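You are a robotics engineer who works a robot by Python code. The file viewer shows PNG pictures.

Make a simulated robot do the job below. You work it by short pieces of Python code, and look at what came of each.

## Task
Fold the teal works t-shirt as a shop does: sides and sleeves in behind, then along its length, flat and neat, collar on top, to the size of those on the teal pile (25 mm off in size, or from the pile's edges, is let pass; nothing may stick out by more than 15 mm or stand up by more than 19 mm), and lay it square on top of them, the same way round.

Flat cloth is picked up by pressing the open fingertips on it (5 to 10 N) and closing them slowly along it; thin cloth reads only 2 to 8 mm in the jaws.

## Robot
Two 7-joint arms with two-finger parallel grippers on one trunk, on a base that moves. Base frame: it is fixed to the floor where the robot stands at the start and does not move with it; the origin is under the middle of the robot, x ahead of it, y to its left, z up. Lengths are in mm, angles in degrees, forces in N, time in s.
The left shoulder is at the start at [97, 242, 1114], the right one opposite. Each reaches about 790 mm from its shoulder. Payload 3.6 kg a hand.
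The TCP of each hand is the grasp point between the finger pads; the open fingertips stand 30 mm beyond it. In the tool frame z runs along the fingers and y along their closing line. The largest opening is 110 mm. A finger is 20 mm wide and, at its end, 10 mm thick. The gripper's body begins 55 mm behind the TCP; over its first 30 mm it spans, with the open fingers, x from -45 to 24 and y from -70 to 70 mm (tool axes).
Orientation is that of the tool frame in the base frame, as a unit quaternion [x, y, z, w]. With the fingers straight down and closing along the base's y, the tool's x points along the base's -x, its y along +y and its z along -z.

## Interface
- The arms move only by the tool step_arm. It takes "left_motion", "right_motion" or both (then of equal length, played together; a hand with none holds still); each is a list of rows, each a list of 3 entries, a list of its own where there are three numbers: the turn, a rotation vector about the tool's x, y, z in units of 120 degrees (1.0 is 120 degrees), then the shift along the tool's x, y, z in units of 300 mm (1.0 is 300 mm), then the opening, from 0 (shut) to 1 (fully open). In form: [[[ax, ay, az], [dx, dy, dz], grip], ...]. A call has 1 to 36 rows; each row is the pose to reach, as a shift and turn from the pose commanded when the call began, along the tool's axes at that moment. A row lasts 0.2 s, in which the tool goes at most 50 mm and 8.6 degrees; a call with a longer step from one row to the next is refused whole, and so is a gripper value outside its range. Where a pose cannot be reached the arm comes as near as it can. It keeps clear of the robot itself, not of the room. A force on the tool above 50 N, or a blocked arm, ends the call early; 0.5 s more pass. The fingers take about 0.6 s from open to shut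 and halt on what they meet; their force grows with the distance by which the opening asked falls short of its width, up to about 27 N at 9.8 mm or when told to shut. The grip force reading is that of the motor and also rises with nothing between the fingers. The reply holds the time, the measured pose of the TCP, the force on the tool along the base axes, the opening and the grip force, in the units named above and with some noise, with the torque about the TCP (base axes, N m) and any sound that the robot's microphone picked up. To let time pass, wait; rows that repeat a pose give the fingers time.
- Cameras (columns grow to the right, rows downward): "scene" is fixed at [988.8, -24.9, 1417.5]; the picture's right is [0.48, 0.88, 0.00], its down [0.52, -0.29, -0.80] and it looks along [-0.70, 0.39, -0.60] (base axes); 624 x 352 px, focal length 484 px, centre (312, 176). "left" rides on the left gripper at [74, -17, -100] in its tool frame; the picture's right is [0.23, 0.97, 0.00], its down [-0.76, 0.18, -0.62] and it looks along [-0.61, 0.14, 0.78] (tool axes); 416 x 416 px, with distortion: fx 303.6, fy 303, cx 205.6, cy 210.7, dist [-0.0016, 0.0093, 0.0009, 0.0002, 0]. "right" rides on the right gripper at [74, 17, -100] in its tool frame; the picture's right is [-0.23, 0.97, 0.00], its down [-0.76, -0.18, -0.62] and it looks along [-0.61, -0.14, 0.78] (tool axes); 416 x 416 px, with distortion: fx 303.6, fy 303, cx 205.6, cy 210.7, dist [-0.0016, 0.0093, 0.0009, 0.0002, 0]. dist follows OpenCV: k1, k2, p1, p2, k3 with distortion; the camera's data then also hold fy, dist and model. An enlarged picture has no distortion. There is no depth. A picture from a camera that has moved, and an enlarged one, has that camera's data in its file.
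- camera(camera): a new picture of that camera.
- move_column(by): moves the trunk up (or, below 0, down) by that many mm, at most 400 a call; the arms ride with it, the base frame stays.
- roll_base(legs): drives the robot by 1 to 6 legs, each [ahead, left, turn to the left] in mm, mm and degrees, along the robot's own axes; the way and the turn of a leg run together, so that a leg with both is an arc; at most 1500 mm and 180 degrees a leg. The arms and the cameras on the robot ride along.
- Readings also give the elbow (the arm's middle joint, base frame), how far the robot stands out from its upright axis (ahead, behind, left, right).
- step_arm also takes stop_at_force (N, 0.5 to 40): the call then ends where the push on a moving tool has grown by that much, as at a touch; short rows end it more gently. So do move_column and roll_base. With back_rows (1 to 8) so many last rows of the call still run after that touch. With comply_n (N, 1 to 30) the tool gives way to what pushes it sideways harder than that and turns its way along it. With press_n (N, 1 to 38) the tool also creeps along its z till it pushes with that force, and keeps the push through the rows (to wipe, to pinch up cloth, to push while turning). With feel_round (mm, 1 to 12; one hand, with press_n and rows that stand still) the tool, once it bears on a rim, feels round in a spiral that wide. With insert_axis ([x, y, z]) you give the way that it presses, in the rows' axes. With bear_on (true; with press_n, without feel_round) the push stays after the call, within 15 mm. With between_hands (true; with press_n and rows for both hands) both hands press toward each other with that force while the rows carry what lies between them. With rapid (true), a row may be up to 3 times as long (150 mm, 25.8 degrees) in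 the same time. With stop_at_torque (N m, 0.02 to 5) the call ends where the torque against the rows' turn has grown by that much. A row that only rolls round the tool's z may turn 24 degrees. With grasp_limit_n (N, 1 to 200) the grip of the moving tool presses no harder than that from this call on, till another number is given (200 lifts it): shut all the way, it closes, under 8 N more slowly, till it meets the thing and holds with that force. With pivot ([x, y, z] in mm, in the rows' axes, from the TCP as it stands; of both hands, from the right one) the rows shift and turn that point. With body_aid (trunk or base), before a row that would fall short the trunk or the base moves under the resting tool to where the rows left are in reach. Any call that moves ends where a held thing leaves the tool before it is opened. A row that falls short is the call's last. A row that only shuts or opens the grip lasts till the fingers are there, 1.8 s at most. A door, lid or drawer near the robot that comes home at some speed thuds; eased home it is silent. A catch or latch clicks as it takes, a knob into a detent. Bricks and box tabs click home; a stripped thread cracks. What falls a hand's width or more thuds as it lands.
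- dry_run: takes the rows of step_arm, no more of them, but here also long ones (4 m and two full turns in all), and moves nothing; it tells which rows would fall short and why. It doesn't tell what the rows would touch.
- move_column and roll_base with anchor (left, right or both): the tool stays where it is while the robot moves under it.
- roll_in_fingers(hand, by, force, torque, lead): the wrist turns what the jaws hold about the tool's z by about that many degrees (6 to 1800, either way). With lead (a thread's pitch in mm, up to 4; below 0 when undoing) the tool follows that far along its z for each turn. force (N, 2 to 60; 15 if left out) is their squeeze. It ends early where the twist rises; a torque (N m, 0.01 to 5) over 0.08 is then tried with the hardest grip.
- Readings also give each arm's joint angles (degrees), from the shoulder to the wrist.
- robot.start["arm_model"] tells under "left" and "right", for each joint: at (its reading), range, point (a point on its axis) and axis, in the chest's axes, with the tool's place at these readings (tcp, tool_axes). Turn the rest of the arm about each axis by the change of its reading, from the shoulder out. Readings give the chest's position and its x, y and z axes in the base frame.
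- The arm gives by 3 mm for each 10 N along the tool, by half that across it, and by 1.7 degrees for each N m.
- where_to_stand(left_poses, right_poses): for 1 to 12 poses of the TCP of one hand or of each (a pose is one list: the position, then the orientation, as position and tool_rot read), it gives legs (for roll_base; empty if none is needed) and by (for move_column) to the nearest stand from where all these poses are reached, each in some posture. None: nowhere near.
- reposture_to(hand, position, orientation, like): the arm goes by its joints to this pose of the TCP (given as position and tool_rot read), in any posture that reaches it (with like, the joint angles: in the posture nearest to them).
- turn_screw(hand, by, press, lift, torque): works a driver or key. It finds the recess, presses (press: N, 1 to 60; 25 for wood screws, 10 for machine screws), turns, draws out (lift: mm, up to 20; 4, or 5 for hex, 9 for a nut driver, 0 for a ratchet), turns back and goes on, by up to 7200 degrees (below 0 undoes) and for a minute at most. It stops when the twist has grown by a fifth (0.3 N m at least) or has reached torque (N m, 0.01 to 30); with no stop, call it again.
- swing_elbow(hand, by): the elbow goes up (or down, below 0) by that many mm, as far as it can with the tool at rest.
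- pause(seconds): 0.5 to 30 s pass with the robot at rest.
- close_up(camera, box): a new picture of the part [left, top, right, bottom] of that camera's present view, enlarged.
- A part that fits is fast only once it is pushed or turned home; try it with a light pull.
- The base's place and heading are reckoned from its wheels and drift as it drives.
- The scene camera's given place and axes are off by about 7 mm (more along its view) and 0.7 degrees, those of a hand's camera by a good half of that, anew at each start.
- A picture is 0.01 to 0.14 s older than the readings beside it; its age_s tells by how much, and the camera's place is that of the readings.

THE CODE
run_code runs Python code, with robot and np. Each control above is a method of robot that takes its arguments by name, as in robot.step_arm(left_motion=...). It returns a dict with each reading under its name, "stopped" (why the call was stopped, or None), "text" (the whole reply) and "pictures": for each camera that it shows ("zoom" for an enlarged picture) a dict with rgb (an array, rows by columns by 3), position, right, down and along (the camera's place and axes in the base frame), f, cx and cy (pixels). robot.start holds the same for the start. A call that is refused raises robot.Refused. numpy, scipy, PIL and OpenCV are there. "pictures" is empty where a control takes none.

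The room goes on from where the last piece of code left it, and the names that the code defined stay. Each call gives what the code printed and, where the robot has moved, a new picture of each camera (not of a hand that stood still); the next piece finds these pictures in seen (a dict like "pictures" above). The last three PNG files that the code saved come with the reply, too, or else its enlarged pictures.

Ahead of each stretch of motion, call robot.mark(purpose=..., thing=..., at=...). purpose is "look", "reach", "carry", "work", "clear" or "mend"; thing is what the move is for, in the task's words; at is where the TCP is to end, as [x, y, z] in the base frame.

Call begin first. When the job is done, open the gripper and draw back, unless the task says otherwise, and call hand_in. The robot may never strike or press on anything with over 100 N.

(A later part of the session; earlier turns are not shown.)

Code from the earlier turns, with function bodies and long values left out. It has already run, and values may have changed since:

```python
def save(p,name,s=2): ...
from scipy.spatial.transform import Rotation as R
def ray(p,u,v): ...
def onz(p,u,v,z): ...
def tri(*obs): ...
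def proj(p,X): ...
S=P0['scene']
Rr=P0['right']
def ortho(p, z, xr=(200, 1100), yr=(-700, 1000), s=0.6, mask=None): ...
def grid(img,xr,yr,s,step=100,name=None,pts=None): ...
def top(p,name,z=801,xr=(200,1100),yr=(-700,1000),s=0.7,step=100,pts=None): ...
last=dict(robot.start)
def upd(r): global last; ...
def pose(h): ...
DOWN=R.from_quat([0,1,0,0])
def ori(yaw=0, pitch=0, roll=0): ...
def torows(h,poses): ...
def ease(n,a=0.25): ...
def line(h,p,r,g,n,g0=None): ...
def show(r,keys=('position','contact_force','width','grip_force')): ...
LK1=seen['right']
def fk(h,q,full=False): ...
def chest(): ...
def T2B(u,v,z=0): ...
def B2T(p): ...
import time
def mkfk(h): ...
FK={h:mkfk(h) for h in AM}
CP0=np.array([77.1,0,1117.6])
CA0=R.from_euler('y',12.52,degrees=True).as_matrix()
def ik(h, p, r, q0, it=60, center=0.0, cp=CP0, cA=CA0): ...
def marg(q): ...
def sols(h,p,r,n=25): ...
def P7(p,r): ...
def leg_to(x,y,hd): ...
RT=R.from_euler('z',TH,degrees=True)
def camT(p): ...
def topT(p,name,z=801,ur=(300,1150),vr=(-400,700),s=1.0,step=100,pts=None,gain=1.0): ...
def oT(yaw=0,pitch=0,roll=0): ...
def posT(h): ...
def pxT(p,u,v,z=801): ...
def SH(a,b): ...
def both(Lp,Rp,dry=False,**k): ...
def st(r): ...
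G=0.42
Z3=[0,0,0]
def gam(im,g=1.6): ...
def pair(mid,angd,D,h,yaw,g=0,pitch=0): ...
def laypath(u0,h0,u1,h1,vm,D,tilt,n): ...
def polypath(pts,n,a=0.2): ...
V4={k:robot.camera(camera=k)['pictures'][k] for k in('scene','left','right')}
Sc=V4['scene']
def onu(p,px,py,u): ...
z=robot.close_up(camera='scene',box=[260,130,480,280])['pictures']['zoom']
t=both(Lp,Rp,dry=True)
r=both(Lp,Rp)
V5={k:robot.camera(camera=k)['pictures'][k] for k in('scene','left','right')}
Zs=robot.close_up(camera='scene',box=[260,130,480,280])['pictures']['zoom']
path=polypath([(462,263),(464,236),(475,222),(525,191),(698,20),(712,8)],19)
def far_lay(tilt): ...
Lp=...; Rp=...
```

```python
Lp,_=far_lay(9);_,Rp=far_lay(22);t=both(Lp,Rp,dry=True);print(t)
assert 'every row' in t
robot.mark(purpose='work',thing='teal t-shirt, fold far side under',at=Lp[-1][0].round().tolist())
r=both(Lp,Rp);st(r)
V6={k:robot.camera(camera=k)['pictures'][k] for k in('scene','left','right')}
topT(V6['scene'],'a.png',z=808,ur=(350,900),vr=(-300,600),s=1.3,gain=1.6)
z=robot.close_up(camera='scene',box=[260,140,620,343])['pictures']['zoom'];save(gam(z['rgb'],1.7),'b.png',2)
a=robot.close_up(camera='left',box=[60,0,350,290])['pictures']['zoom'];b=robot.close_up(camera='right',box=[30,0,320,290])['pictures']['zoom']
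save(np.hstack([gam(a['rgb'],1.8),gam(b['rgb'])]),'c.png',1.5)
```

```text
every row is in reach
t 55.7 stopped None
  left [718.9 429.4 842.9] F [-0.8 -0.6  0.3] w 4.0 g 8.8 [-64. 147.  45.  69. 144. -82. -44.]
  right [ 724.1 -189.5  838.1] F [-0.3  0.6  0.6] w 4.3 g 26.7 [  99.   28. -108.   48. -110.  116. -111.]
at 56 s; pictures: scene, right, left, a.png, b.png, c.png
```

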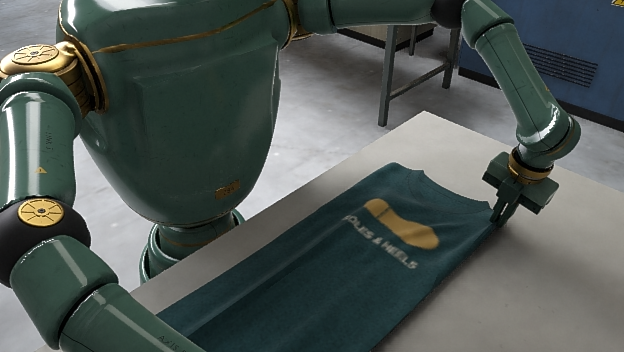

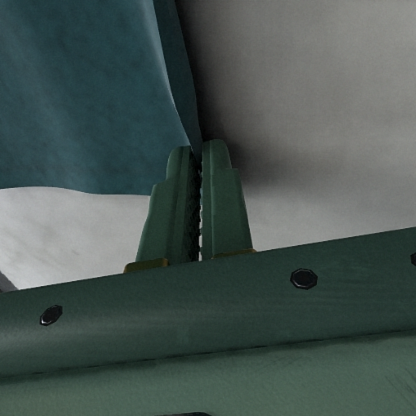

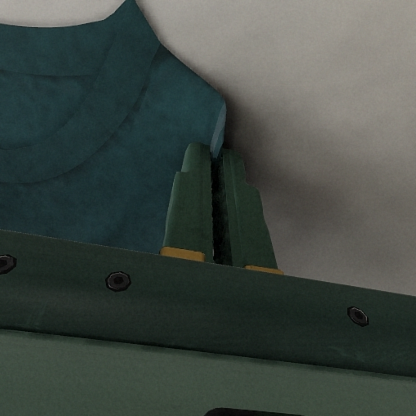

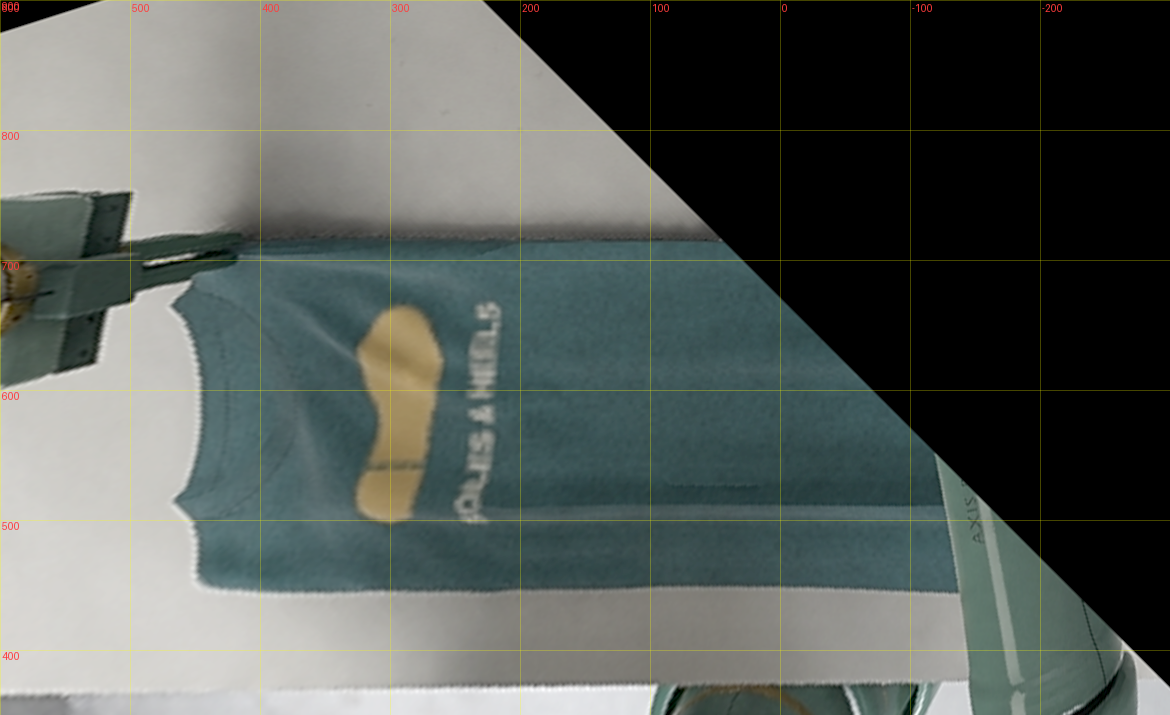

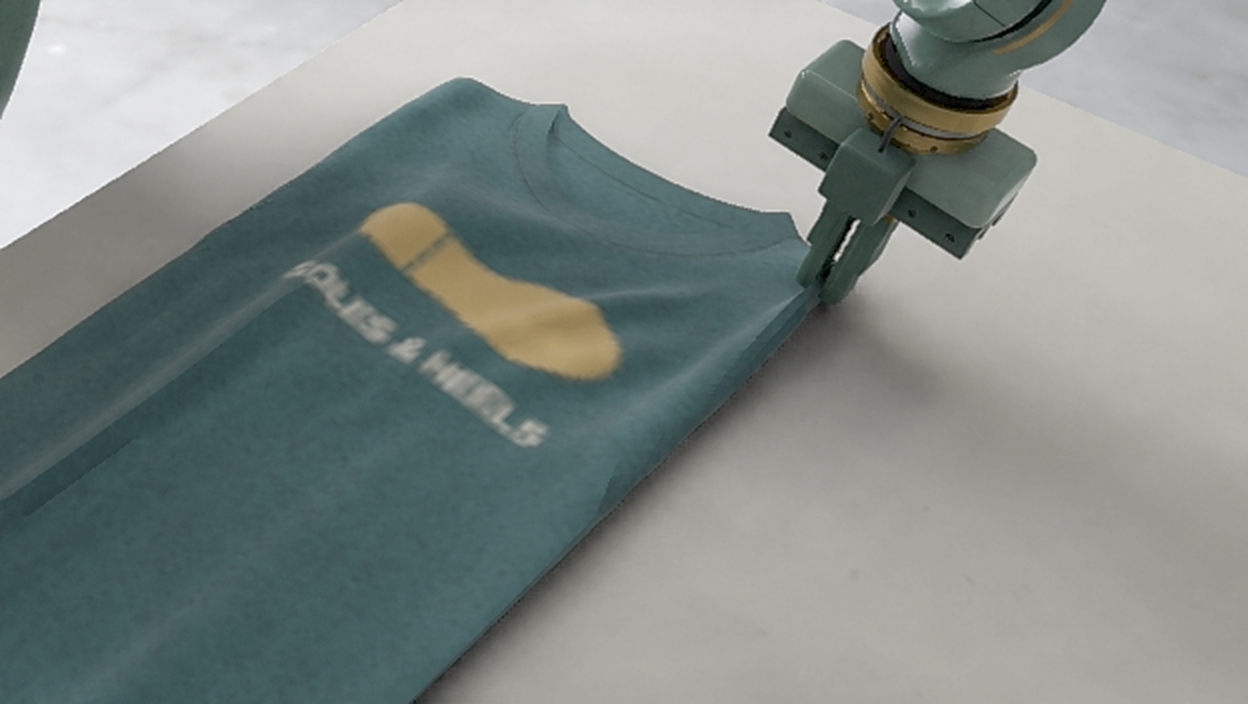

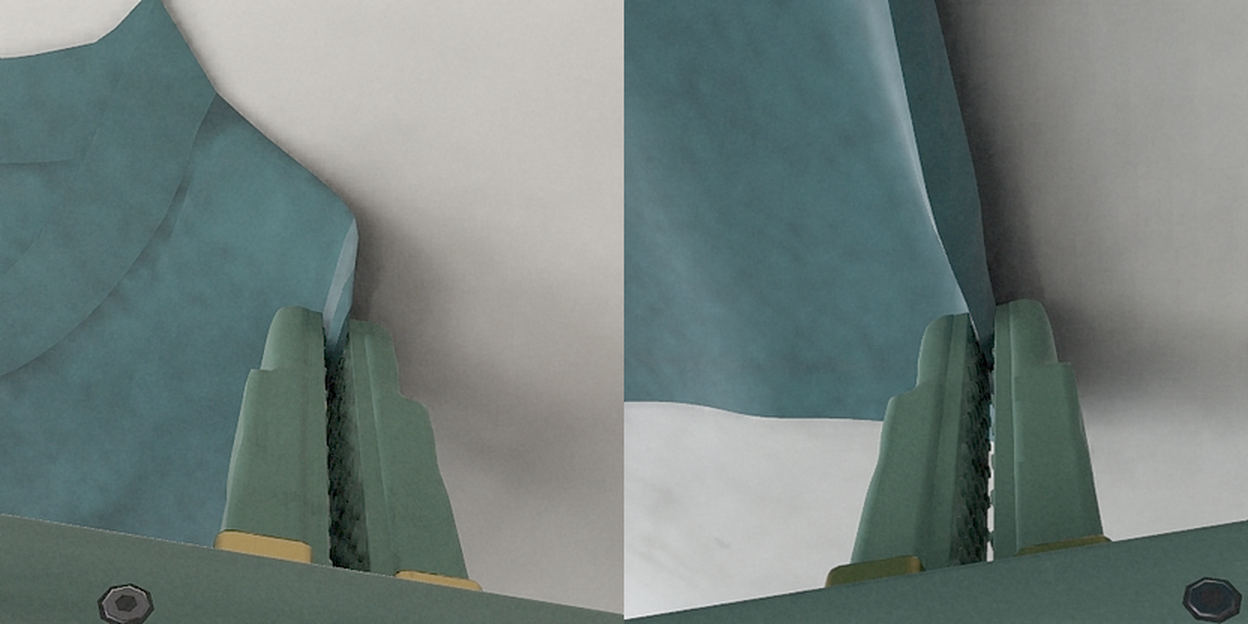

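```python
def mix(u,h,tl,tr,g):
    return pair(np.array([u,120.]),0,618,h,-90,g,-tl)[0],pair(np.array([u,120.]),0,618,h,-90,g,-tr)[1]
pp=[mix(717,8,7,22,0),mix(721,8,5,22,0),mix(721,8,5,22,0.22),mix(723,13,4,22,0.27),mix(729,30,3,20,0.32),mix(734,60,1,16,0.38),mix(732,90,0,12,G),mix(722,112,0,8,G)]
Lp,Rp=zip(*pp);t=both(Lp,Rp,dry=True);print(t)
assert 'every row' in t
robot.mark(purpose='clear',thing='teal t-shirt',at=Lp[-1][0].round().tolist())
r=both(Lp,Rp);st(r)
V7={k:robot.camera(camera=k)['pictures'][k] for k in('scene','left','right')}
topT(V7['scene'],'a.png',z=808,ur=(350,900),vr=(-300,600),s=1.3,gain=1.6)
z=robot.close_up(camera='scene',box=[260,140,620,343])['pictures']['zoom'];save(gam(z['rgb'],1.7),'b.png',2)
topT(V7['right'],'c.png',z=806,ur=(400,850),vr=(-450,0),s=2,step=50)
print('leg foot',pxT(Rr,57,143,0),pxT(LK1,90,50,0))
```

```text
every row is in reach
t 58.1 stopped None
  left [722.  429.4 945.9] F [-0.3  0.1  0.1] w 46.1 g 0.1 [-50. 141.  47.  80. 141. -85. -37.]
  right [ 726.9 -187.9  943.2] F [ 0.5 -0.1  0.1] w 46.1 g 0.0 [ 112.   40. -104.   72. -114.  112.  -97.]
leg foot [ 421.3 -862.8    0. ] [ 414.9 -854.6    0. ]
at 58 s; pictures: scene, right, left, a.png, b.png, c.png
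```

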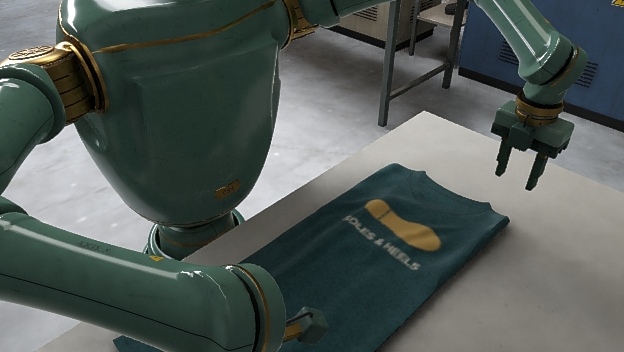

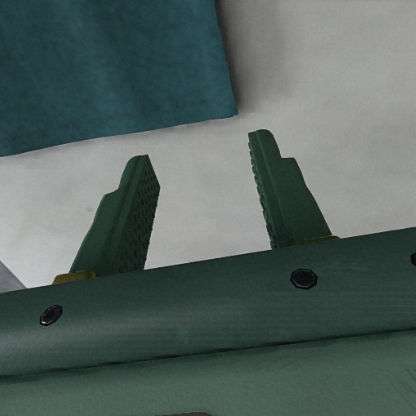

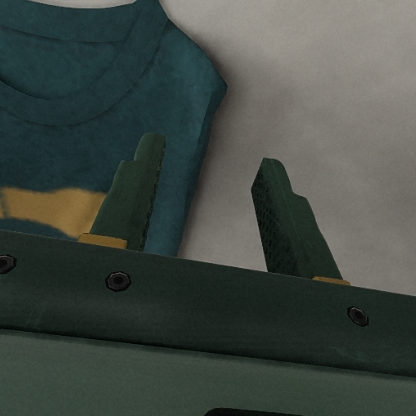

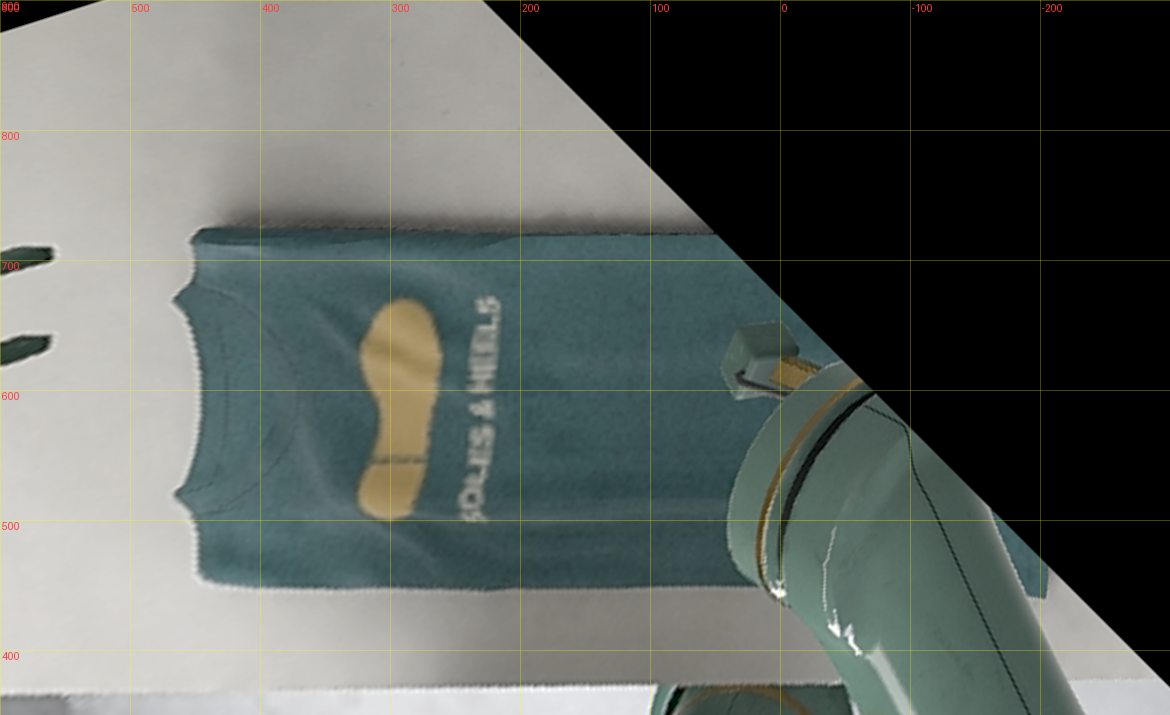

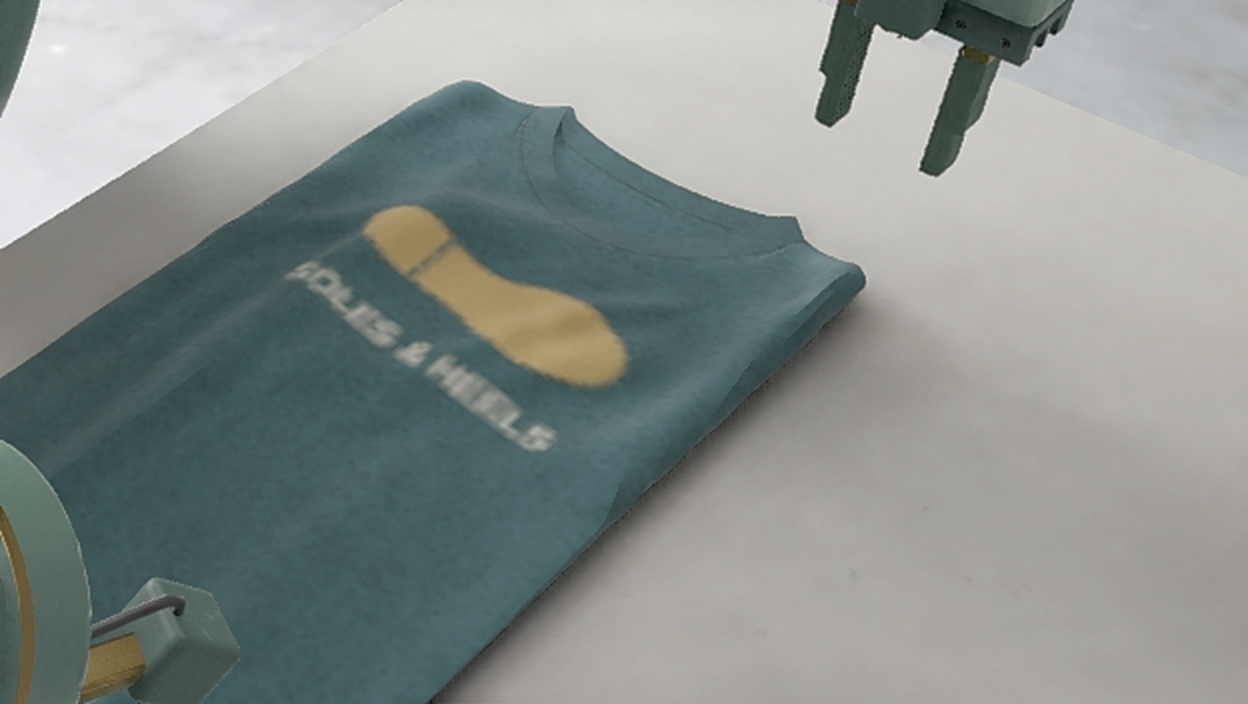

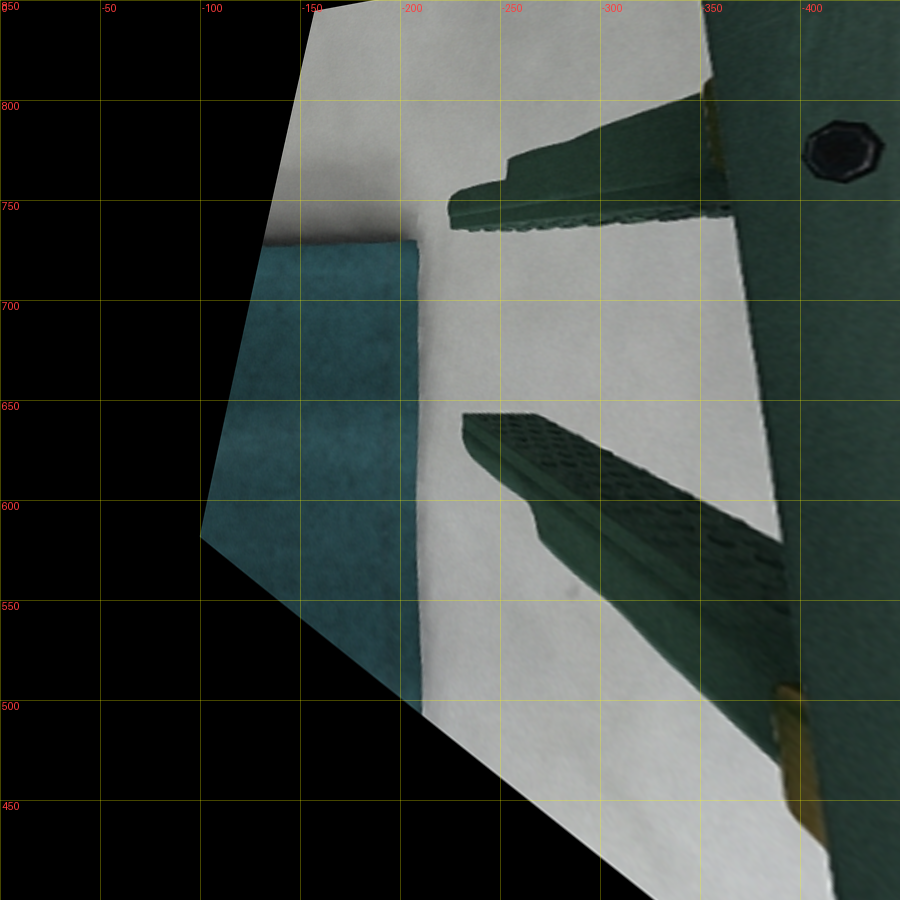

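```python
def pair2(c,yawd,D,zt,pitch=0,g=0,frame=None):
    # c: mid point of the fingertips (u,v); yawd 0: left hand near, right far; -90: left hand left. pitch leans fingers toward +u
    Rz=R.from_euler('z',yawd,degrees=True);e=Rz.apply([-1,0,0])
    o=R.from_euler('y',-pitch,degrees=True)*Rz*DOWN;out=[]
    for s,dz in((1,1.3),(-1,-1.3)):
        p=np.array([c[0],c[1],zt+dz])+s*e*D/2-o.apply([0,0,30])
        out.append((p,o,g) if frame=='robot' else (RT.apply(p),RT*o,g))
    return out
def fullpath(bu,dy=0,p0=60,p1=40):
    P=[]
    for s in np.linspace(0,1,14): P.append(pair2((452+30*s,4),-90*np.clip((s-0.3)/0.7,0,1),196,805+405*s,0,frame='robot'))
    for s in np.linspace(0,1,10)[1:]: P.append(pair2((482+(965-bu-482)*s,dy*s),-90,196,1210-15*s,p0*s,frame='robot'))
    for s in np.linspace(0,1,12)[1:]: P.append(pair2((965-bu-353*s,dy),-90,196,1195-335*s,p0+(p1-p0)*s,frame='robot'))
    return P
def simulate(h,P,q0,center=0.5):
    q=q0;out=[]
    for pp in P:
        p,o,_=pp[0 if h=='left' else 1];q,e,el=ik(h,p,o,q,it=25,center=center);out.append((q,e,el))
    return out
P=fullpath(170,-60)
for i,h in enumerate(('left','right')):
    print(h)
    for q0,el in sols(h,P[0][i][0],P[0][i][1],30):
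        o=simulate(h,P,q0);print(' start',q0.round(0),el.round(0),'maxerr %.1f'%max(x[1] for x in o),'minmarg %.0f'%min(marg(x[0]) for x in o))
        for k in (13,22,33): print('      ',k,o[k][0].round(0),round(o[k][1],1),o[k][2].round(0))
```

```text
left
 start [ 107.   10. -111.  118. -120.   83.  -96.] [ 408.  270. 1127.] maxerr 580.8 minmarg 0
       13 [ 135.   19.  -78.   73. -138.  164.   80.] 1.2 [ 349.  314. 1283.]
       22 [ 127.   -1. -101.   42. -128.   68.  123.] 0.0 [ 381.  210. 1239.]
       33 [ 108.   15. -109.  129. -164.  110.  172.] 19.6 [ 404.  294. 1134.]
 start [  98.   13. -103.  118.  108.  -95.  135.] [ 405.  283. 1085.] maxerr 241.9 minmarg 0
       13 [ 159.   32. -117.   77.  164. -109.   -4.] 135.0 [ 261.  386. 1337.]
       22 [117.  -1. -74.  42.  70. -80. -22.] 0.0 [ 395.  208. 1202.]
       33 [ 102.   16. -108.  131.   83. -119.   70.] 0.0 [ 404.  299. 1101.]
 start [  60.   10.  -68.  118.  164.  160. -160.] [333. 268. 910.] maxerr 316.0 minmarg 0
       13 [ 119.   33.  -94.  144.  164.  123. -172.] 316.0 [ 362.  388. 1190.]
       22 [ 116.   15. -106.   75.  164.   60. -172.] 140.5 [ 397.  297. 1180.]
       33 [ 106.   12. -124.  137.  164.  120. -172.] 51.8 [ 407.  280. 1117.]
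right
 start [  90.    6.  -87.   70.  111. -105.   98.] [ 402. -244. 1045.] maxerr 54.3 minmarg 0
       13 [ 159.   22. -115.   87.  164. -103.  172.] 54.3 [ 273. -336. 1355.]
       22 [121.  20. -85.  60.  79. -74. 157.] 0.0 [ 384. -320. 1210.]
       33 [   9.  -16.  -16.  144.   23. -129.  132.] 4.2 [ 108. -147.  815.]
 start [ 103.    4. -109.   70. -107.   86. -139.] [ 409. -234. 1109.] maxerr 7.2 minmarg 0
       13 [ 149.   17. -103.   72.  -98.  134.  -84.] 0.0 [ 311. -307. 1332.]
       22 [ 128.   19. -101.   60. -128.   65.  -58.] 0.0 [ 372. -319. 1241.]
       33 [ 137.   16. -147.  144. -164.   76.   32.] 7.2 [ 360. -313. 1267.]
 start [ 56. -18. -23.  70. 114. 159. 141.] [ 317. -133.  920.] maxerr 433.2 minmarg 0
       13 [ 107.  -23. -147.    2.  164.  164.  138.] 404.2 [ 378. -105. 1111.]
       22 [128.   7.   3.   2. 164. 116. 172.] 235.1 [ 364. -279. 1272.]
       33 [103.  -6. -80.   2. 164. 164. 172.] 348.2 [ 403. -180. 1119.]
at 58 s; pictures: none, as the robot has not moved
```

```python
def inrobot(p,b):
    Rb=R.from_euler('z',-b[2],degrees=True);q=dict(p)
    q['position']=Rb.apply(np.array(p['position'])-[b[0],b[1],0])
    for k in('right','down','along'):q[k]=Rb.apply(np.array(p[k]))
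    return q
print('badge',tri((inrobot(S,[1.4,-.5,-.1]),121,193),(inrobot(S,[98.8,149,16.3]),228,189)))
def simulate2(i,col,unbow,bu,dy,q0,p0=60,p1=45,center=0.4):
    h=('left','right')[i];q=q0;out=[]
    def ch(s):
        b=12.52*(1-unbow*min(1,s*3));return np.array([360*np.sin(np.radians(b))-1,0,1117.6+col*s]),R.from_euler('y',b,degrees=True).as_matrix()
    seq=[]
    for s in np.linspace(0,1,8): seq.append((pair2((452,4),0,196,805+col*s,0,frame='robot'),ch(s if col else 0)))
    c=ch(1 if col else 0)
    for s in np.linspace(0,1,14)[1:]: seq.append((pair2((452+20*s,4),-90*s,196,805+col+(405-col)*min(1,s*1.3),0,frame='robot'),c))
    for s in np.linspace(0,1,10)[1:]: seq.append((pair2((472+(965-bu-472)*s,dy*s),-90,196,1210-15*s,p0*s,frame='robot'),c))
    for s in np.linspace(0,1,12)[1:]: seq.append((pair2((965-bu-353*s,dy),-90,196,1195-335*s,p0+(p1-p0)*s,frame='robot'),c))
    for pp,(cp,cA) in seq:
        p,o,_=pp[i];q,e,el=ik(h,p,o,q,it=25,center=center,cp=cp,cA=cA);out.append((q,e,el))
    return out
starts={0:[[107,10,-111,118,-120,83,-96],[98,13,-103,118,108,-95,135]],1:[[103,4,-109,70,-107,86,-139]]}
for col,unb in((150,0),(150,1),(250,0),(250,1)):
    for i in(0,1):
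        for q0 in starts[i]:
            o=simulate2(i,col,unb,190,-40,np.array(q0,float))
            print(col,unb,i,q0[4],'bad',[k for k,x in enumerate(o) if x[1]>2],'maxerr %.0f'%max(x[1] for x in o),'minmarg %.0f'%min(marg(x[0]) for x in o),o[20][0].round(0),o[29][0].round(0),o[-1][0].round(0))
```

```text
badge (array([146.9,   7.2, 817.6]), [0.3, 0.3])
150 0 0 -120 bad [15, 16, 17, 18, 19, 20, 21, 22, 23, 24, 25, 26, 27, 28, 29, 30, 31, 32, 33, 34, 35, 36, 37, 38, 39, 40] maxerr 464 minmarg 0 [ 170.  102. -147.  121.  -92.   67. -172.] [ -62.  147.   67.   97. -164.   48. -172.] [ -66.  147.   43.  132. -164.   60. -167.]
150 0 0 108 bad [] maxerr 0 minmarg 9 [ 127.   28.  -91.   99.  154. -120.   23.] [102.  13. -82.  71.  57. -79.  -2.] [  51.   25.  -94.  120.   31. -117.   42.]
150 0 1 -107 bad [34, 35, 36, 37, 38, 39, 40] maxerr 58 minmarg 0 [ 132.   27.  -97.   98. -101.  113.  -56.] [ 119.   24. -110.   79. -147.   61.  -29.] [ 110.   -0. -147.  123. -164.   86.   33.]
150 1 0 -120 bad [14, 15, 16, 17, 18, 19, 20, 21, 22, 23, 24, 25, 26, 27, 28, 29, 30, 31, 32, 33, 34, 35, 36, 37, 38, 39, 40] maxerr 542 minmarg 0 [ -66.   90.  107.  137. -125.  102. -172.] [ -66.  147.   72.   87. -164.   37. -172.] [ -66.  147.   33.  129. -164.   45. -158.]
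150 1 0 108 bad [] maxerr 0 minmarg 12 [ 110.   21.  -91.   78.  151. -125.   12.] [ 91.  -5. -80.  28.  57. -55. -29.] [  42.   24.  -87.  109.   30. -102.   29.]
150 1 1 -107 bad [36, 37, 38, 39, 40] maxerr 133 minmarg 0 [ 118.   19. -103.   78. -100.  113.  -71.] [ 100.   10. -107.   45. -131.   47.  -47.] [  97.    7. -147.  111. -164.   72.   27.]
250 0 0 -120 bad [15, 16, 17, 18, 19, 20, 21, 22, 23, 24, 25, 26, 27, 28, 29, 30, 31, 32, 33, 34, 35, 36, 37, 38, 39, 40] maxerr 288 minmarg 0 [ -20.  126.   41.  131.  -99.   64. -172.] [ -66.  147.   71.   95. -164.   50. -172.] [ -66.  147.   34.  126. -164.   45. -161.]
250 0 0 108 bad [] maxerr 0 minmarg 21 [ 113.   30.  -90.  106.  137. -113.   23.] [ 92.  13. -84.  70.  44. -73.   2.] [ 37.  22. -88. 101.   8. -94.  31.]
250 0 1 -107 bad [32, 33, 34, 35, 36, 37, 38, 39, 40] maxerr 145 minmarg 0 [ 120.   28. -100.  106. -107.  102.  -47.] [ 110.   23. -114.   78. -160.   57.  -16.] [  93.    2. -147.  102. -164.   78.   26.]
250 1 0 -120 bad [14, 15, 16, 17, 18, 19, 20, 21, 22, 23, 24, 25, 26, 27, 28, 29, 30, 36, 37, 38, 39, 40] maxerr 379 minmarg 0 [ 170.   26. -147.  121.  -66.   22. -172.] [ 100.   -6. -147.   45. -133.   29. -172.] [  78.   -7. -147.   86. -164.   71. -153.]
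250 1 0 108 bad [] maxerr 0 minmarg 17 [  97.   24.  -88.   86.  135. -117.   11.] [ 82.  -6. -81.  25.  46. -46. -25.] [ 31.  19. -84.  90.  10. -82.  22.]
250 1 1 -107 bad [34, 35, 36, 37, 38, 39, 40] maxerr 154 minmarg 0 [ 107.   22. -103.   85. -106.  102.  -61.] [  91.    9. -110.   43. -140.   40.  -33.] [  80.    5. -147.   91. -164.   65.   24.]
at 58 s; pictures: none, as the robot has not moved
```

```python
def run_seq(i,seq,q0,center=0.4):
    h=('left','right')[i];q=np.array(q0,float);out=[]
    for pp,(cp,cA) in seq:
        p,o,_=pp[i];q,e,el=ik(h,p,o,q,it=20,center=center,cp=cp,cA=cA);out.append((q,e,el))
    return out
def chs(col,unbow):
    b=12.52*(1-unbow);return np.array([360*np.sin(np.radians(b))-1,0,1117.6+col]),R.from_euler('y',b,degrees=True).as_matrix()
t0=time.time()
for col,unb in((0,0),(120,0),(120,1)):
  for dy in(-150,-60,30):
    for p1 in(25,35,45):
        c=chs(col,unb);bu=170
        seq=[(pair2((965-bu-353*s,dy),-90,196,1195-335*s,65+(p1-65)*s,frame='robot'),c) for s in np.linspace(0,1,9)]
        o=run_seq(1,seq,[119,24,-110,79,-147,61,-29]);ol=run_seq(0,seq,[102,13,-82,71,57,-79,-2])
        print(col,unb,dy,p1,'R err',[int(x[1]) for x in o][::2],o[-1][0].round(0),'L err',[int(x[1]) for x in ol][::2],round(marg(ol[-1][0])))
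print(time.time()-t0)
```

```text
0 0 -150 25 R err [0, 0, 0, 0, 0] [ 109.   65. -111.  140. -151.   87.  -33.] L err [2, 0, 0, 0, 0] 26
0 0 -150 35 R err [0, 0, 0, 0, 8] [ 121.   62. -130.  144. -164.   81.  -18.] L err [2, 0, 0, 0, 0] 23
0 0 -150 45 R err [0, 0, 0, 3, 37] [ 136.   55. -147.  144. -164.   71.   -5.] L err [2, 0, 0, 0, 0] 20
0 0 -60 25 R err [0, 0, 0, 0, 0] [ 116.   42. -117.  138. -149.   89.  -13.] L err [0, 0, 0, 0, 0] 19
0 0 -60 35 R err [0, 0, 0, 0, 0] [ 122.   35. -130.  143. -164.   89.    3.] L err [0, 0, 0, 0, 0] 14
0 0 -60 45 R err [0, 0, 0, 0, 20] [ 138.   10. -147.  144. -164.   79.   36.] L err [0, 0, 0, 0, 0] 11
0 0 30 25 R err [0, 0, 0, 0, 0] [ 119.   20. -117.  129. -141.   86.   -0.] L err [0, 0, 0, 0, 0] 9
0 0 30 35 R err [0, 0, 0, 0, 0] [ 122.   14. -124.  134. -155.   90.   12.] L err [0, 0, 0, 0, 0] 3
0 0 30 45 R err [0, 0, 0, 0, 0] [ 129.    1. -134.  137. -164.   92.   31.] L err [0, 0, 0, 0, 0] 0
120 0 -150 25 R err [0, 0, 0, 0, 4] [ 116.   46. -147.  129. -164.   61.    2.] L err [0, 0, 0, 0, 0] 27
120 0 -150 35 R err [0, 0, 0, 210, 103] [  60.   81.  -83.  140. -164.   74.  -28.] L err [0, 0, 0, 0, 0] 27
120 0 -150 45 R err [0, 0, 19, 261, 72] [ -66.  129.   38.  129. -164.   62.   -4.] L err [0, 0, 0, 0, 0] 27
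120 0 -60 25 R err [0, 0, 0, 0, 0] [ 108.   31. -136.  127. -164.   74.    7.] L err [0, 0, 0, 0, 0] 28
120 0 -60 35 R err [0, 0, 0, 8, 26] [ 116.   15. -147.  127. -164.   72.   26.] L err [0, 0, 0, 0, 0] 25
120 0 -60 45 R err [0, 0, 10, 31, 54] [ 116.    7. -147.  127. -164.   82.   30.] L err [0, 0, 0, 0, 0] 24
120 0 30 25 R err [0, 0, 0, 0, 0] [ 104.   15. -128.  119. -158.   80.    9.] L err [0, 0, 0, 0, 0] 18
120 0 30 35 R err [0, 0, 0, 0, 0] [ 116.   -5. -146.  122. -164.   75.   41.] L err [0, 0, 0, 0, 0] 15
120 0 30 45 R err [0, 0, 0, 4, 21] [ 115.  -12. -147.  121. -164.   85.   43.] L err [0, 0, 0, 0, 0] 15
120 1 -150 25 R err [0, 0, 0, 0, 0] [  81.   52. -114.  114. -156.   67.  -27.] L err [79, 0, 0, 0, 0] 25
120 1 -150 35 R err [0, 0, 0, 0, 25] [ 105.   39. -147.  119. -164.   54.    9.] L err [79, 0, 0, 0, 0] 26
120 1 -150 45 R err [0, 0, 0, 174, 221] [ 119.   94. -147.  128. -164.   34.    7.] L err [79, 0, 0, 0, 0] 25
120 1 -60 25 R err [0, 0, 0, 0, 0] [  86.   35. -121.  112. -155.   71.  -13.] L err [25, 44, 96, 136, 160] 0
120 1 -60 35 R err [0, 0, 0, 0, 58] [ 106.   12. -147.  118. -164.   58.   33.] L err [25, 49, 111, 162, 199] 0
120 1 -60 45 R err [0, 0, 0, 15, 38] [ 102.   14. -147.  114. -164.   68.   24.] L err [25, 55, 127, 192, 240] 0
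120 1 30 25 R err [3, 0, 0, 0, 0] [  90.   16. -125.  104. -148.   70.   -2.] L err [0, 0, 0, 0, 0] 34
120 1 30 35 R err [3, 0, 0, 0, 0] [  91.   13. -132.  109. -164.   76.   11.] L err [0, 0, 0, 0, 0] 29
120 1 30 45 R err [3, 0, 0, 0, 13] [ 100.   -4. -147.  109. -164.   74.   34.] L err [0, 0, 0, 0, 0] 27
2.3583686351776123
at 58 s; pictures: none, as the robot has not moved
```

```python
def base_tf():
    b=last['robot x, y, heading'];return np.array([b[0],b[1],0]),R.from_euler('z',b[2],degrees=True)
def to_robot(p,o):
    t,Rb=base_tf();return Rb.inv().apply(p-t),Rb.inv()*o
G2=0.45
pre=pair2((588.5,120),0,197,915,0,G2)
pl,ol=to_robot(*pre[0][:2]);qL,e,el=ik('left',pl,ol,[98,13,-103,118,108,-95,135],it=80,center=0.6);print(qL.round(0),e,el.round(0))
q0=np.array(last['left_joint angles'])
for s in np.linspace(0,1,11):
    P_,A_,ps,_=FK['left'](q0+(qL-q0)*s);print((CP0+CA0@P_).round(0),(CA0@A_)[:,2].round(2),'elbow',(CP0+CA0@ps[3]).round(0))
Rp=line('right',pre[1][0],pre[1][1],G2,16,G);print(both(None,Rp,dry=True))
Lp=line('left',pre[0][0],pre[0][1],G2,16,G);print(both(Lp,Rp,dry=True))
```

```text
[ 120.   13. -101.  120.  128.  -90.  130.] 1.5726044161587506e-13 [ 393.  282. 1204.]
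[586. 312. 946.] [-0.  0. -1.] elbow [ 331.  422. 1215.]
[550. 438. 990.] [ 0.07  0.04 -1.  ] elbow [ 258.  478. 1240.]
[493. 513. 989.] [ 0.11 -0.02 -0.99] elbow [ 187.  520. 1224.]
[451. 527. 950.] [ 0.14 -0.17 -0.97] elbow [ 138.  546. 1174.]
[442. 480. 902.] [ 0.15 -0.37 -0.91] elbow [ 125.  553. 1108.]
[460. 384. 877.] [ 0.12 -0.56 -0.82] elbow [ 153.  542. 1046.]
[477. 263. 887.] [ 0.02 -0.67 -0.74] elbow [ 212.  513. 1009.]
[468. 144. 922.] [-0.12 -0.68 -0.73] elbow [ 285.  469. 1009.]
[430.  51. 953.] [-0.22 -0.55 -0.81] elbow [ 351.  413. 1050.]
[381.   2. 960.] [-0.19 -0.31 -0.93] elbow [ 390.  349. 1120.]
[354.   3. 946.] [-0. -0. -1.] elbow [ 393.  282. 1204.]
every row is in reach
left hand would fall short: row 11, 12, 13, 14, 15, 16 (row 11: joint 1, 2 at its end (1 is at the shoulder); short by 25.0 mm and 5.0 degrees; another posture of the arm reaches the last pose; with body_aid the robot looks for a place from which the rows are in reach)
at 58 s; pictures: scene
```

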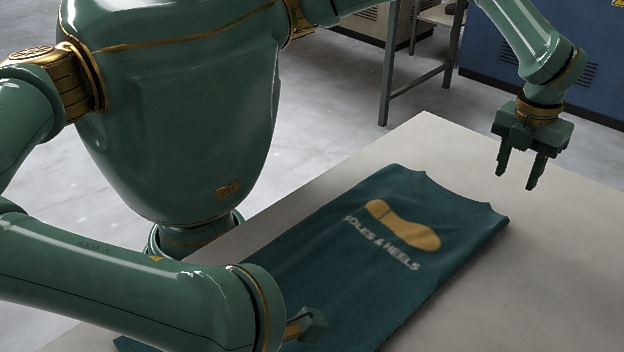

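```python
pre=pair2((588.5,120),0,197,980,0,G2)
pl,ol=to_robot(*pre[0][:2]);qL,e,el=ik('left',pl,ol,qL,it=80,center=0.6);print(qL.round(0),e)
print('lowest',min((CP0+CA0@FK['left'](q0+(qL-q0)*s)[0])[2] for s in np.linspace(0,1,21)))
robot.mark(purpose='reach',thing='teal t-shirt, cross fold line',at=T2B(490,120,836).round().tolist())
r=upd(robot.reposture_to(hand='left',position=pre[0][0].tolist(),orientation=pre[0][1].as_quat().tolist(),like=qL.tolist()));st(r)
pre2=pair2((588.5,120),0,197,925,0,G2)
Lp=line('left',pre2[0][0],pre2[0][1],G2,15,G);Rp=line('right',pre2[1][0],pre2[1][1],G2,15,G);t=both(Lp,Rp,dry=True);print(t)
assert 'every row' in t
r=both(Lp,Rp);st(r)
V8={k:robot.camera(camera=k)['pictures'][k] for k in('scene','left','right')}
topT(V8['scene'],'a.png',z=808,ur=(350,900),vr=(-300,600),s=1.3,gain=1.6)
topT(V8['left'],'b.png',z=808,ur=(400,800),vr=(-100,340),s=2,step=50,gain=1.5,pts=[(490,120)]);topT(V8['right'],'c.png',z=808,ur=(500,900),vr=(-100,340),s=2,step=50,pts=[(687,120)])
```

```text
[129.  14. -97. 117. 141. -94. 128.] 2.349011651932588e-13
lowest 925.7419424643408
t 63.6 stopped None
  left [ 490.   120.3 1011.6] F [-0.5 -0.4  0.3] w 46.1 g 0.1 [130.  14. -98. 118. 141. -92. 126.]
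  right [ 726.6 -188.   943. ] F [-0.1  0.   0. ] w 46.1 g 0.1 [ 112.   40. -104.   71. -113.  112.  -97.]
every row is in reach
t 67.0 stopped None
  left [490.4 119.9 956.4] F [-0.3 -0.   0.4] w 49.0 g 0.0 [ 124.   13. -102.  120.  130.  -87.  128.]
  right [686.9 119.9 953.5] F [0.  0.1 0.1] w 49.3 g 0.1 [ 113.    6. -100.   73. -109.  102. -146.]
at 67 s; pictures: scene, right, left, a.png, b.png, c.png
```

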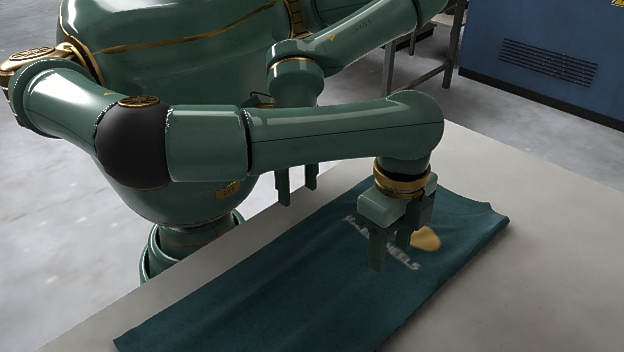

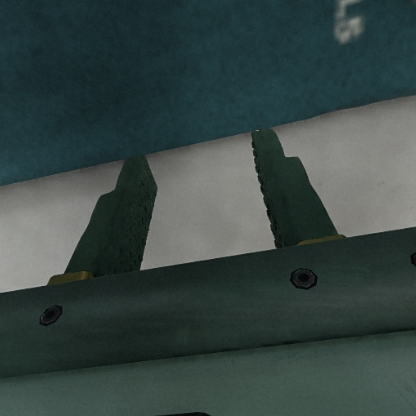

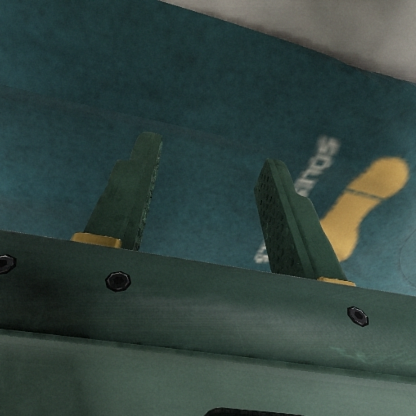

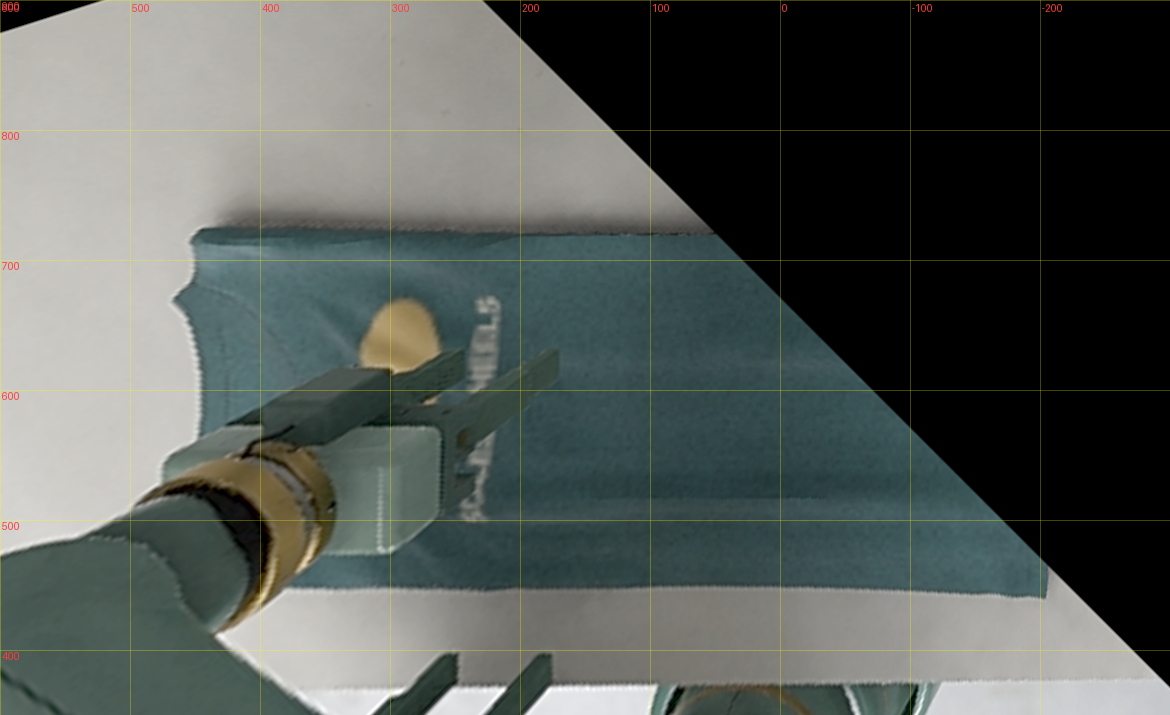

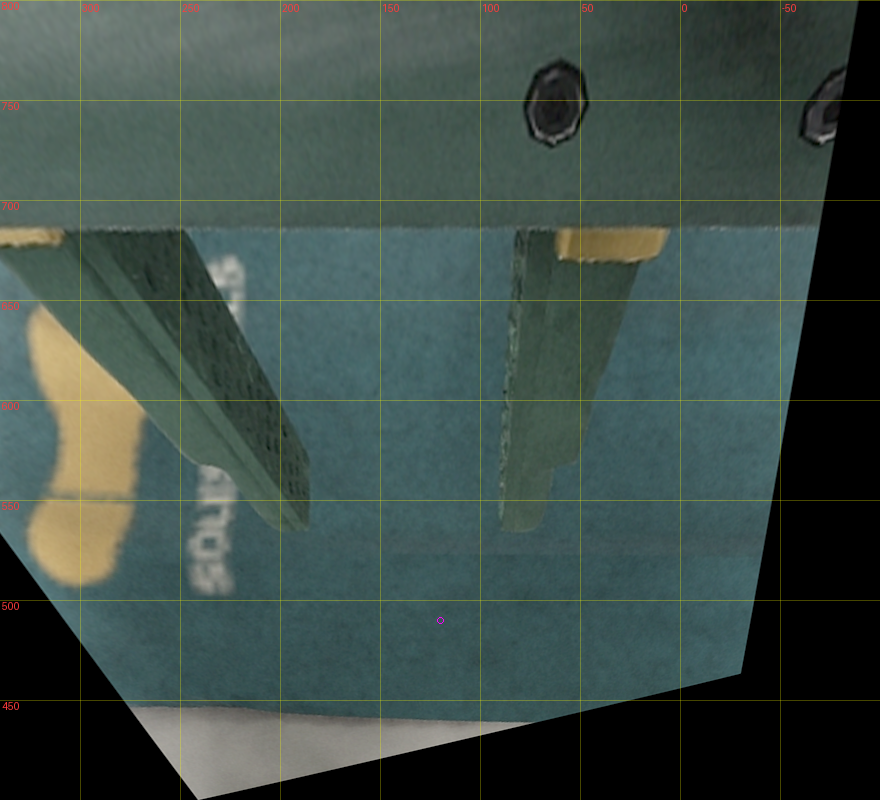

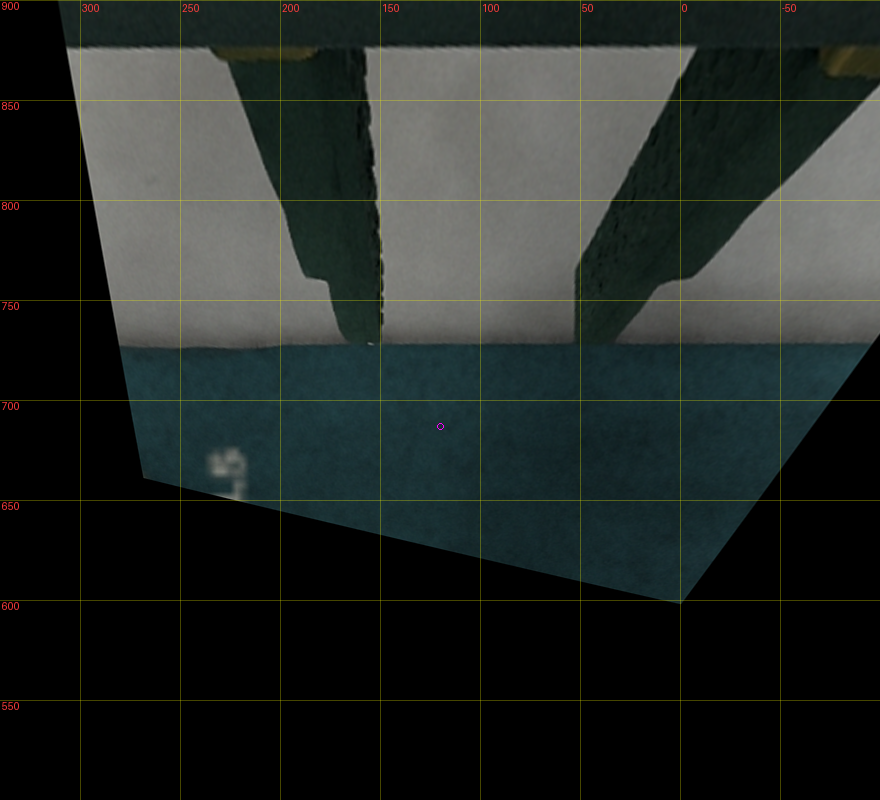

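```python
C=(585,120);DD=205
for ztop,fw in((1205,20),(1205,80),(1160,60),(1050,20)):
    pp=[pair2(C,0,DD,806,0,G2)]
    for s in np.linspace(0,1,4)[1:]: pp.append(pair2((C[0]+fw*s,C[1]),0,DD,806+(ztop-806)*s,0,G2))
    for s in np.linspace(0,1,7)[1:]: pp.append(pair2((C[0]+fw,C[1]),-90*s,DD,ztop,0,G2))
    Lp,Rp=zip(*pp);print(ztop,fw,both(Lp,Rp,dry=True))
```

```text
1205 20 left hand would fall short: row 4, 5, 6, 7, 8, 9, 10 (row 4: joint 5 at its end (1 is at the shoulder); short by 99.0 mm and 0.0 degrees; another posture of the arm reaches the last pose; with body_aid the robot looks for a place from which the rows are in reach)
right hand would fall short: row 4, 5, 6 (row 4: joint 7 at its end (1 is at the shoulder); short by 93.0 mm and 0.0 degrees; another posture of the arm reaches the last pose; with body_aid the robot looks for a place from which the rows are in reach)
1205 80 left hand would fall short: row 4, 5, 6, 7, 8, 9, 10 (row 4: joint 5 at its end (1 is at the shoulder); short by 91.0 mm and 0.0 degrees; another posture of the arm reaches the last pose; with body_aid the robot looks for a place from which the rows are in reach)
right hand would fall short: row 3, 4, 5, 6, 7 (row 3: joint 7 at its end (1 is at the shoulder); short by 21.0 mm and 0.0 degrees; another posture of the arm reaches the last pose; with body_aid the robot looks for a place from which the rows are in reach)
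1160 60 left hand would fall short: row 4, 5, 6, 7, 8, 9, 10 (row 4: joint 5 at its end (1 is at the shoulder); short by 47.0 mm and 0.0 degrees; another posture of the arm reaches the last pose; with body_aid the robot looks for a place from which the rows are in reach)
right hand would fall short: row 4, 5, 6 (row 4: joint 7 at its end (1 is at the shoulder); short by 99.0 mm and 0.0 degrees; another posture of the arm reaches the last pose; with body_aid the robot looks for a place from which the rows are in reach)
1050 20 every row is in reach
at 67 s; pictures: scene
```

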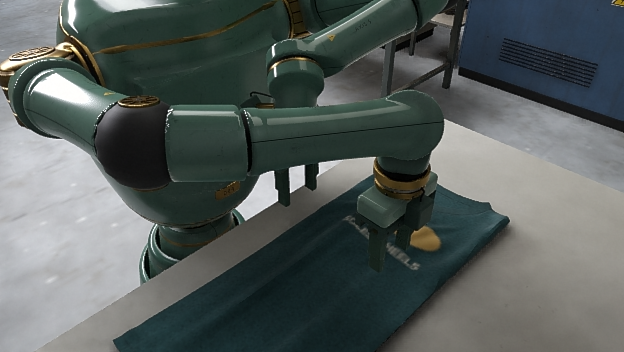

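```python
pp=[pair2(C,0,DD,806,0,G2)]+[pair2((C[0]-22*s,C[1]),0,DD,806+195*s,0,G2) for s in np.linspace(0,1,5)[1:]]
Lp,Rp=zip(*pp);print(both(Lp,Rp,dry=True))
robot.mark(purpose='reach',thing='teal t-shirt, cross fold line',at=T2B(482,120,836).round().tolist())
lp=pair2(C,0,DD,816,0,G2)
r=both(line('left',lp[0][0],lp[0][1],G2,5),line('right',lp[1][0],lp[1][1],G2,5));st(r)
rows=[[Z3,Z3,G2]]*8
r=upd(robot.step_arm(left_motion=rows,right_motion=rows,press_n=8));st(r)
if min(last['left_contact_force'][2],last['right_contact_force'][2])>5:
    robot.mark(purpose='work',thing='teal t-shirt, pinch cross fold line',at=list(last['left_position']))
    rows=[[Z3,Z3,float(g)] for g in (0.37,0.29,0.21,0.13,0,0)]
    r=upd(robot.step_arm(left_motion=rows,right_motion=rows,press_n=8));st(r)
z=robot.close_up(camera='scene',box=[180,150,540,352])['pictures']['zoom'];save(gam(z['rgb'],1.7),'b.png',2)
a=robot.close_up(camera='left',box=[80,0,340,260])['pictures']['zoom'];b=robot.close_up(camera='right',box=[70,0,330,260])['pictures']['zoom']
save(np.hstack([gam(a['rgb'],1.8),gam(b['rgb'],1.8)]),'c.png',1.5)
```

```text
every row is in reach
t 68.4 stopped None
  left [483.2 120.1 847.1] F [-0.5 -0.2  0.2] w 49.0 g 0.1 [ 110.    9. -112.  120.  110.  -81.  133.]
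  right [687.7 120.  845.4] F [-0.1  0.1  0.2] w 49.3 g 0.0 [ 101.    5. -103.   71. -115.   92. -141.]
t 70.3 stopped None
  left [482.4 120.3 835.8] F [ 0.8 -0.   7. ] w 49.0 g 0.0 [ 109.    9. -113.  119.  107.  -81.  133.]
  right [687.6 120.  833.1] F [-1.3 -1.   8.8] w 49.3 g 0.0 [ 100.    5. -103.   70. -116.   91. -141.]
t 77.5 stopped None
  left [482.2 119.7 836.1] F [-1.3 -1.1  8.2] w 8.3 g 10.7 [ 109.    9. -113.  119.  108.  -81.  132.]
  right [687.4 119.7 833.2] F [0.5 0.7 8.7] w 6.8 g 6.8 [ 100.    5. -103.   71. -115.   91. -141.]
at 78 s; pictures: scene, right, left, b.png, c.png
```

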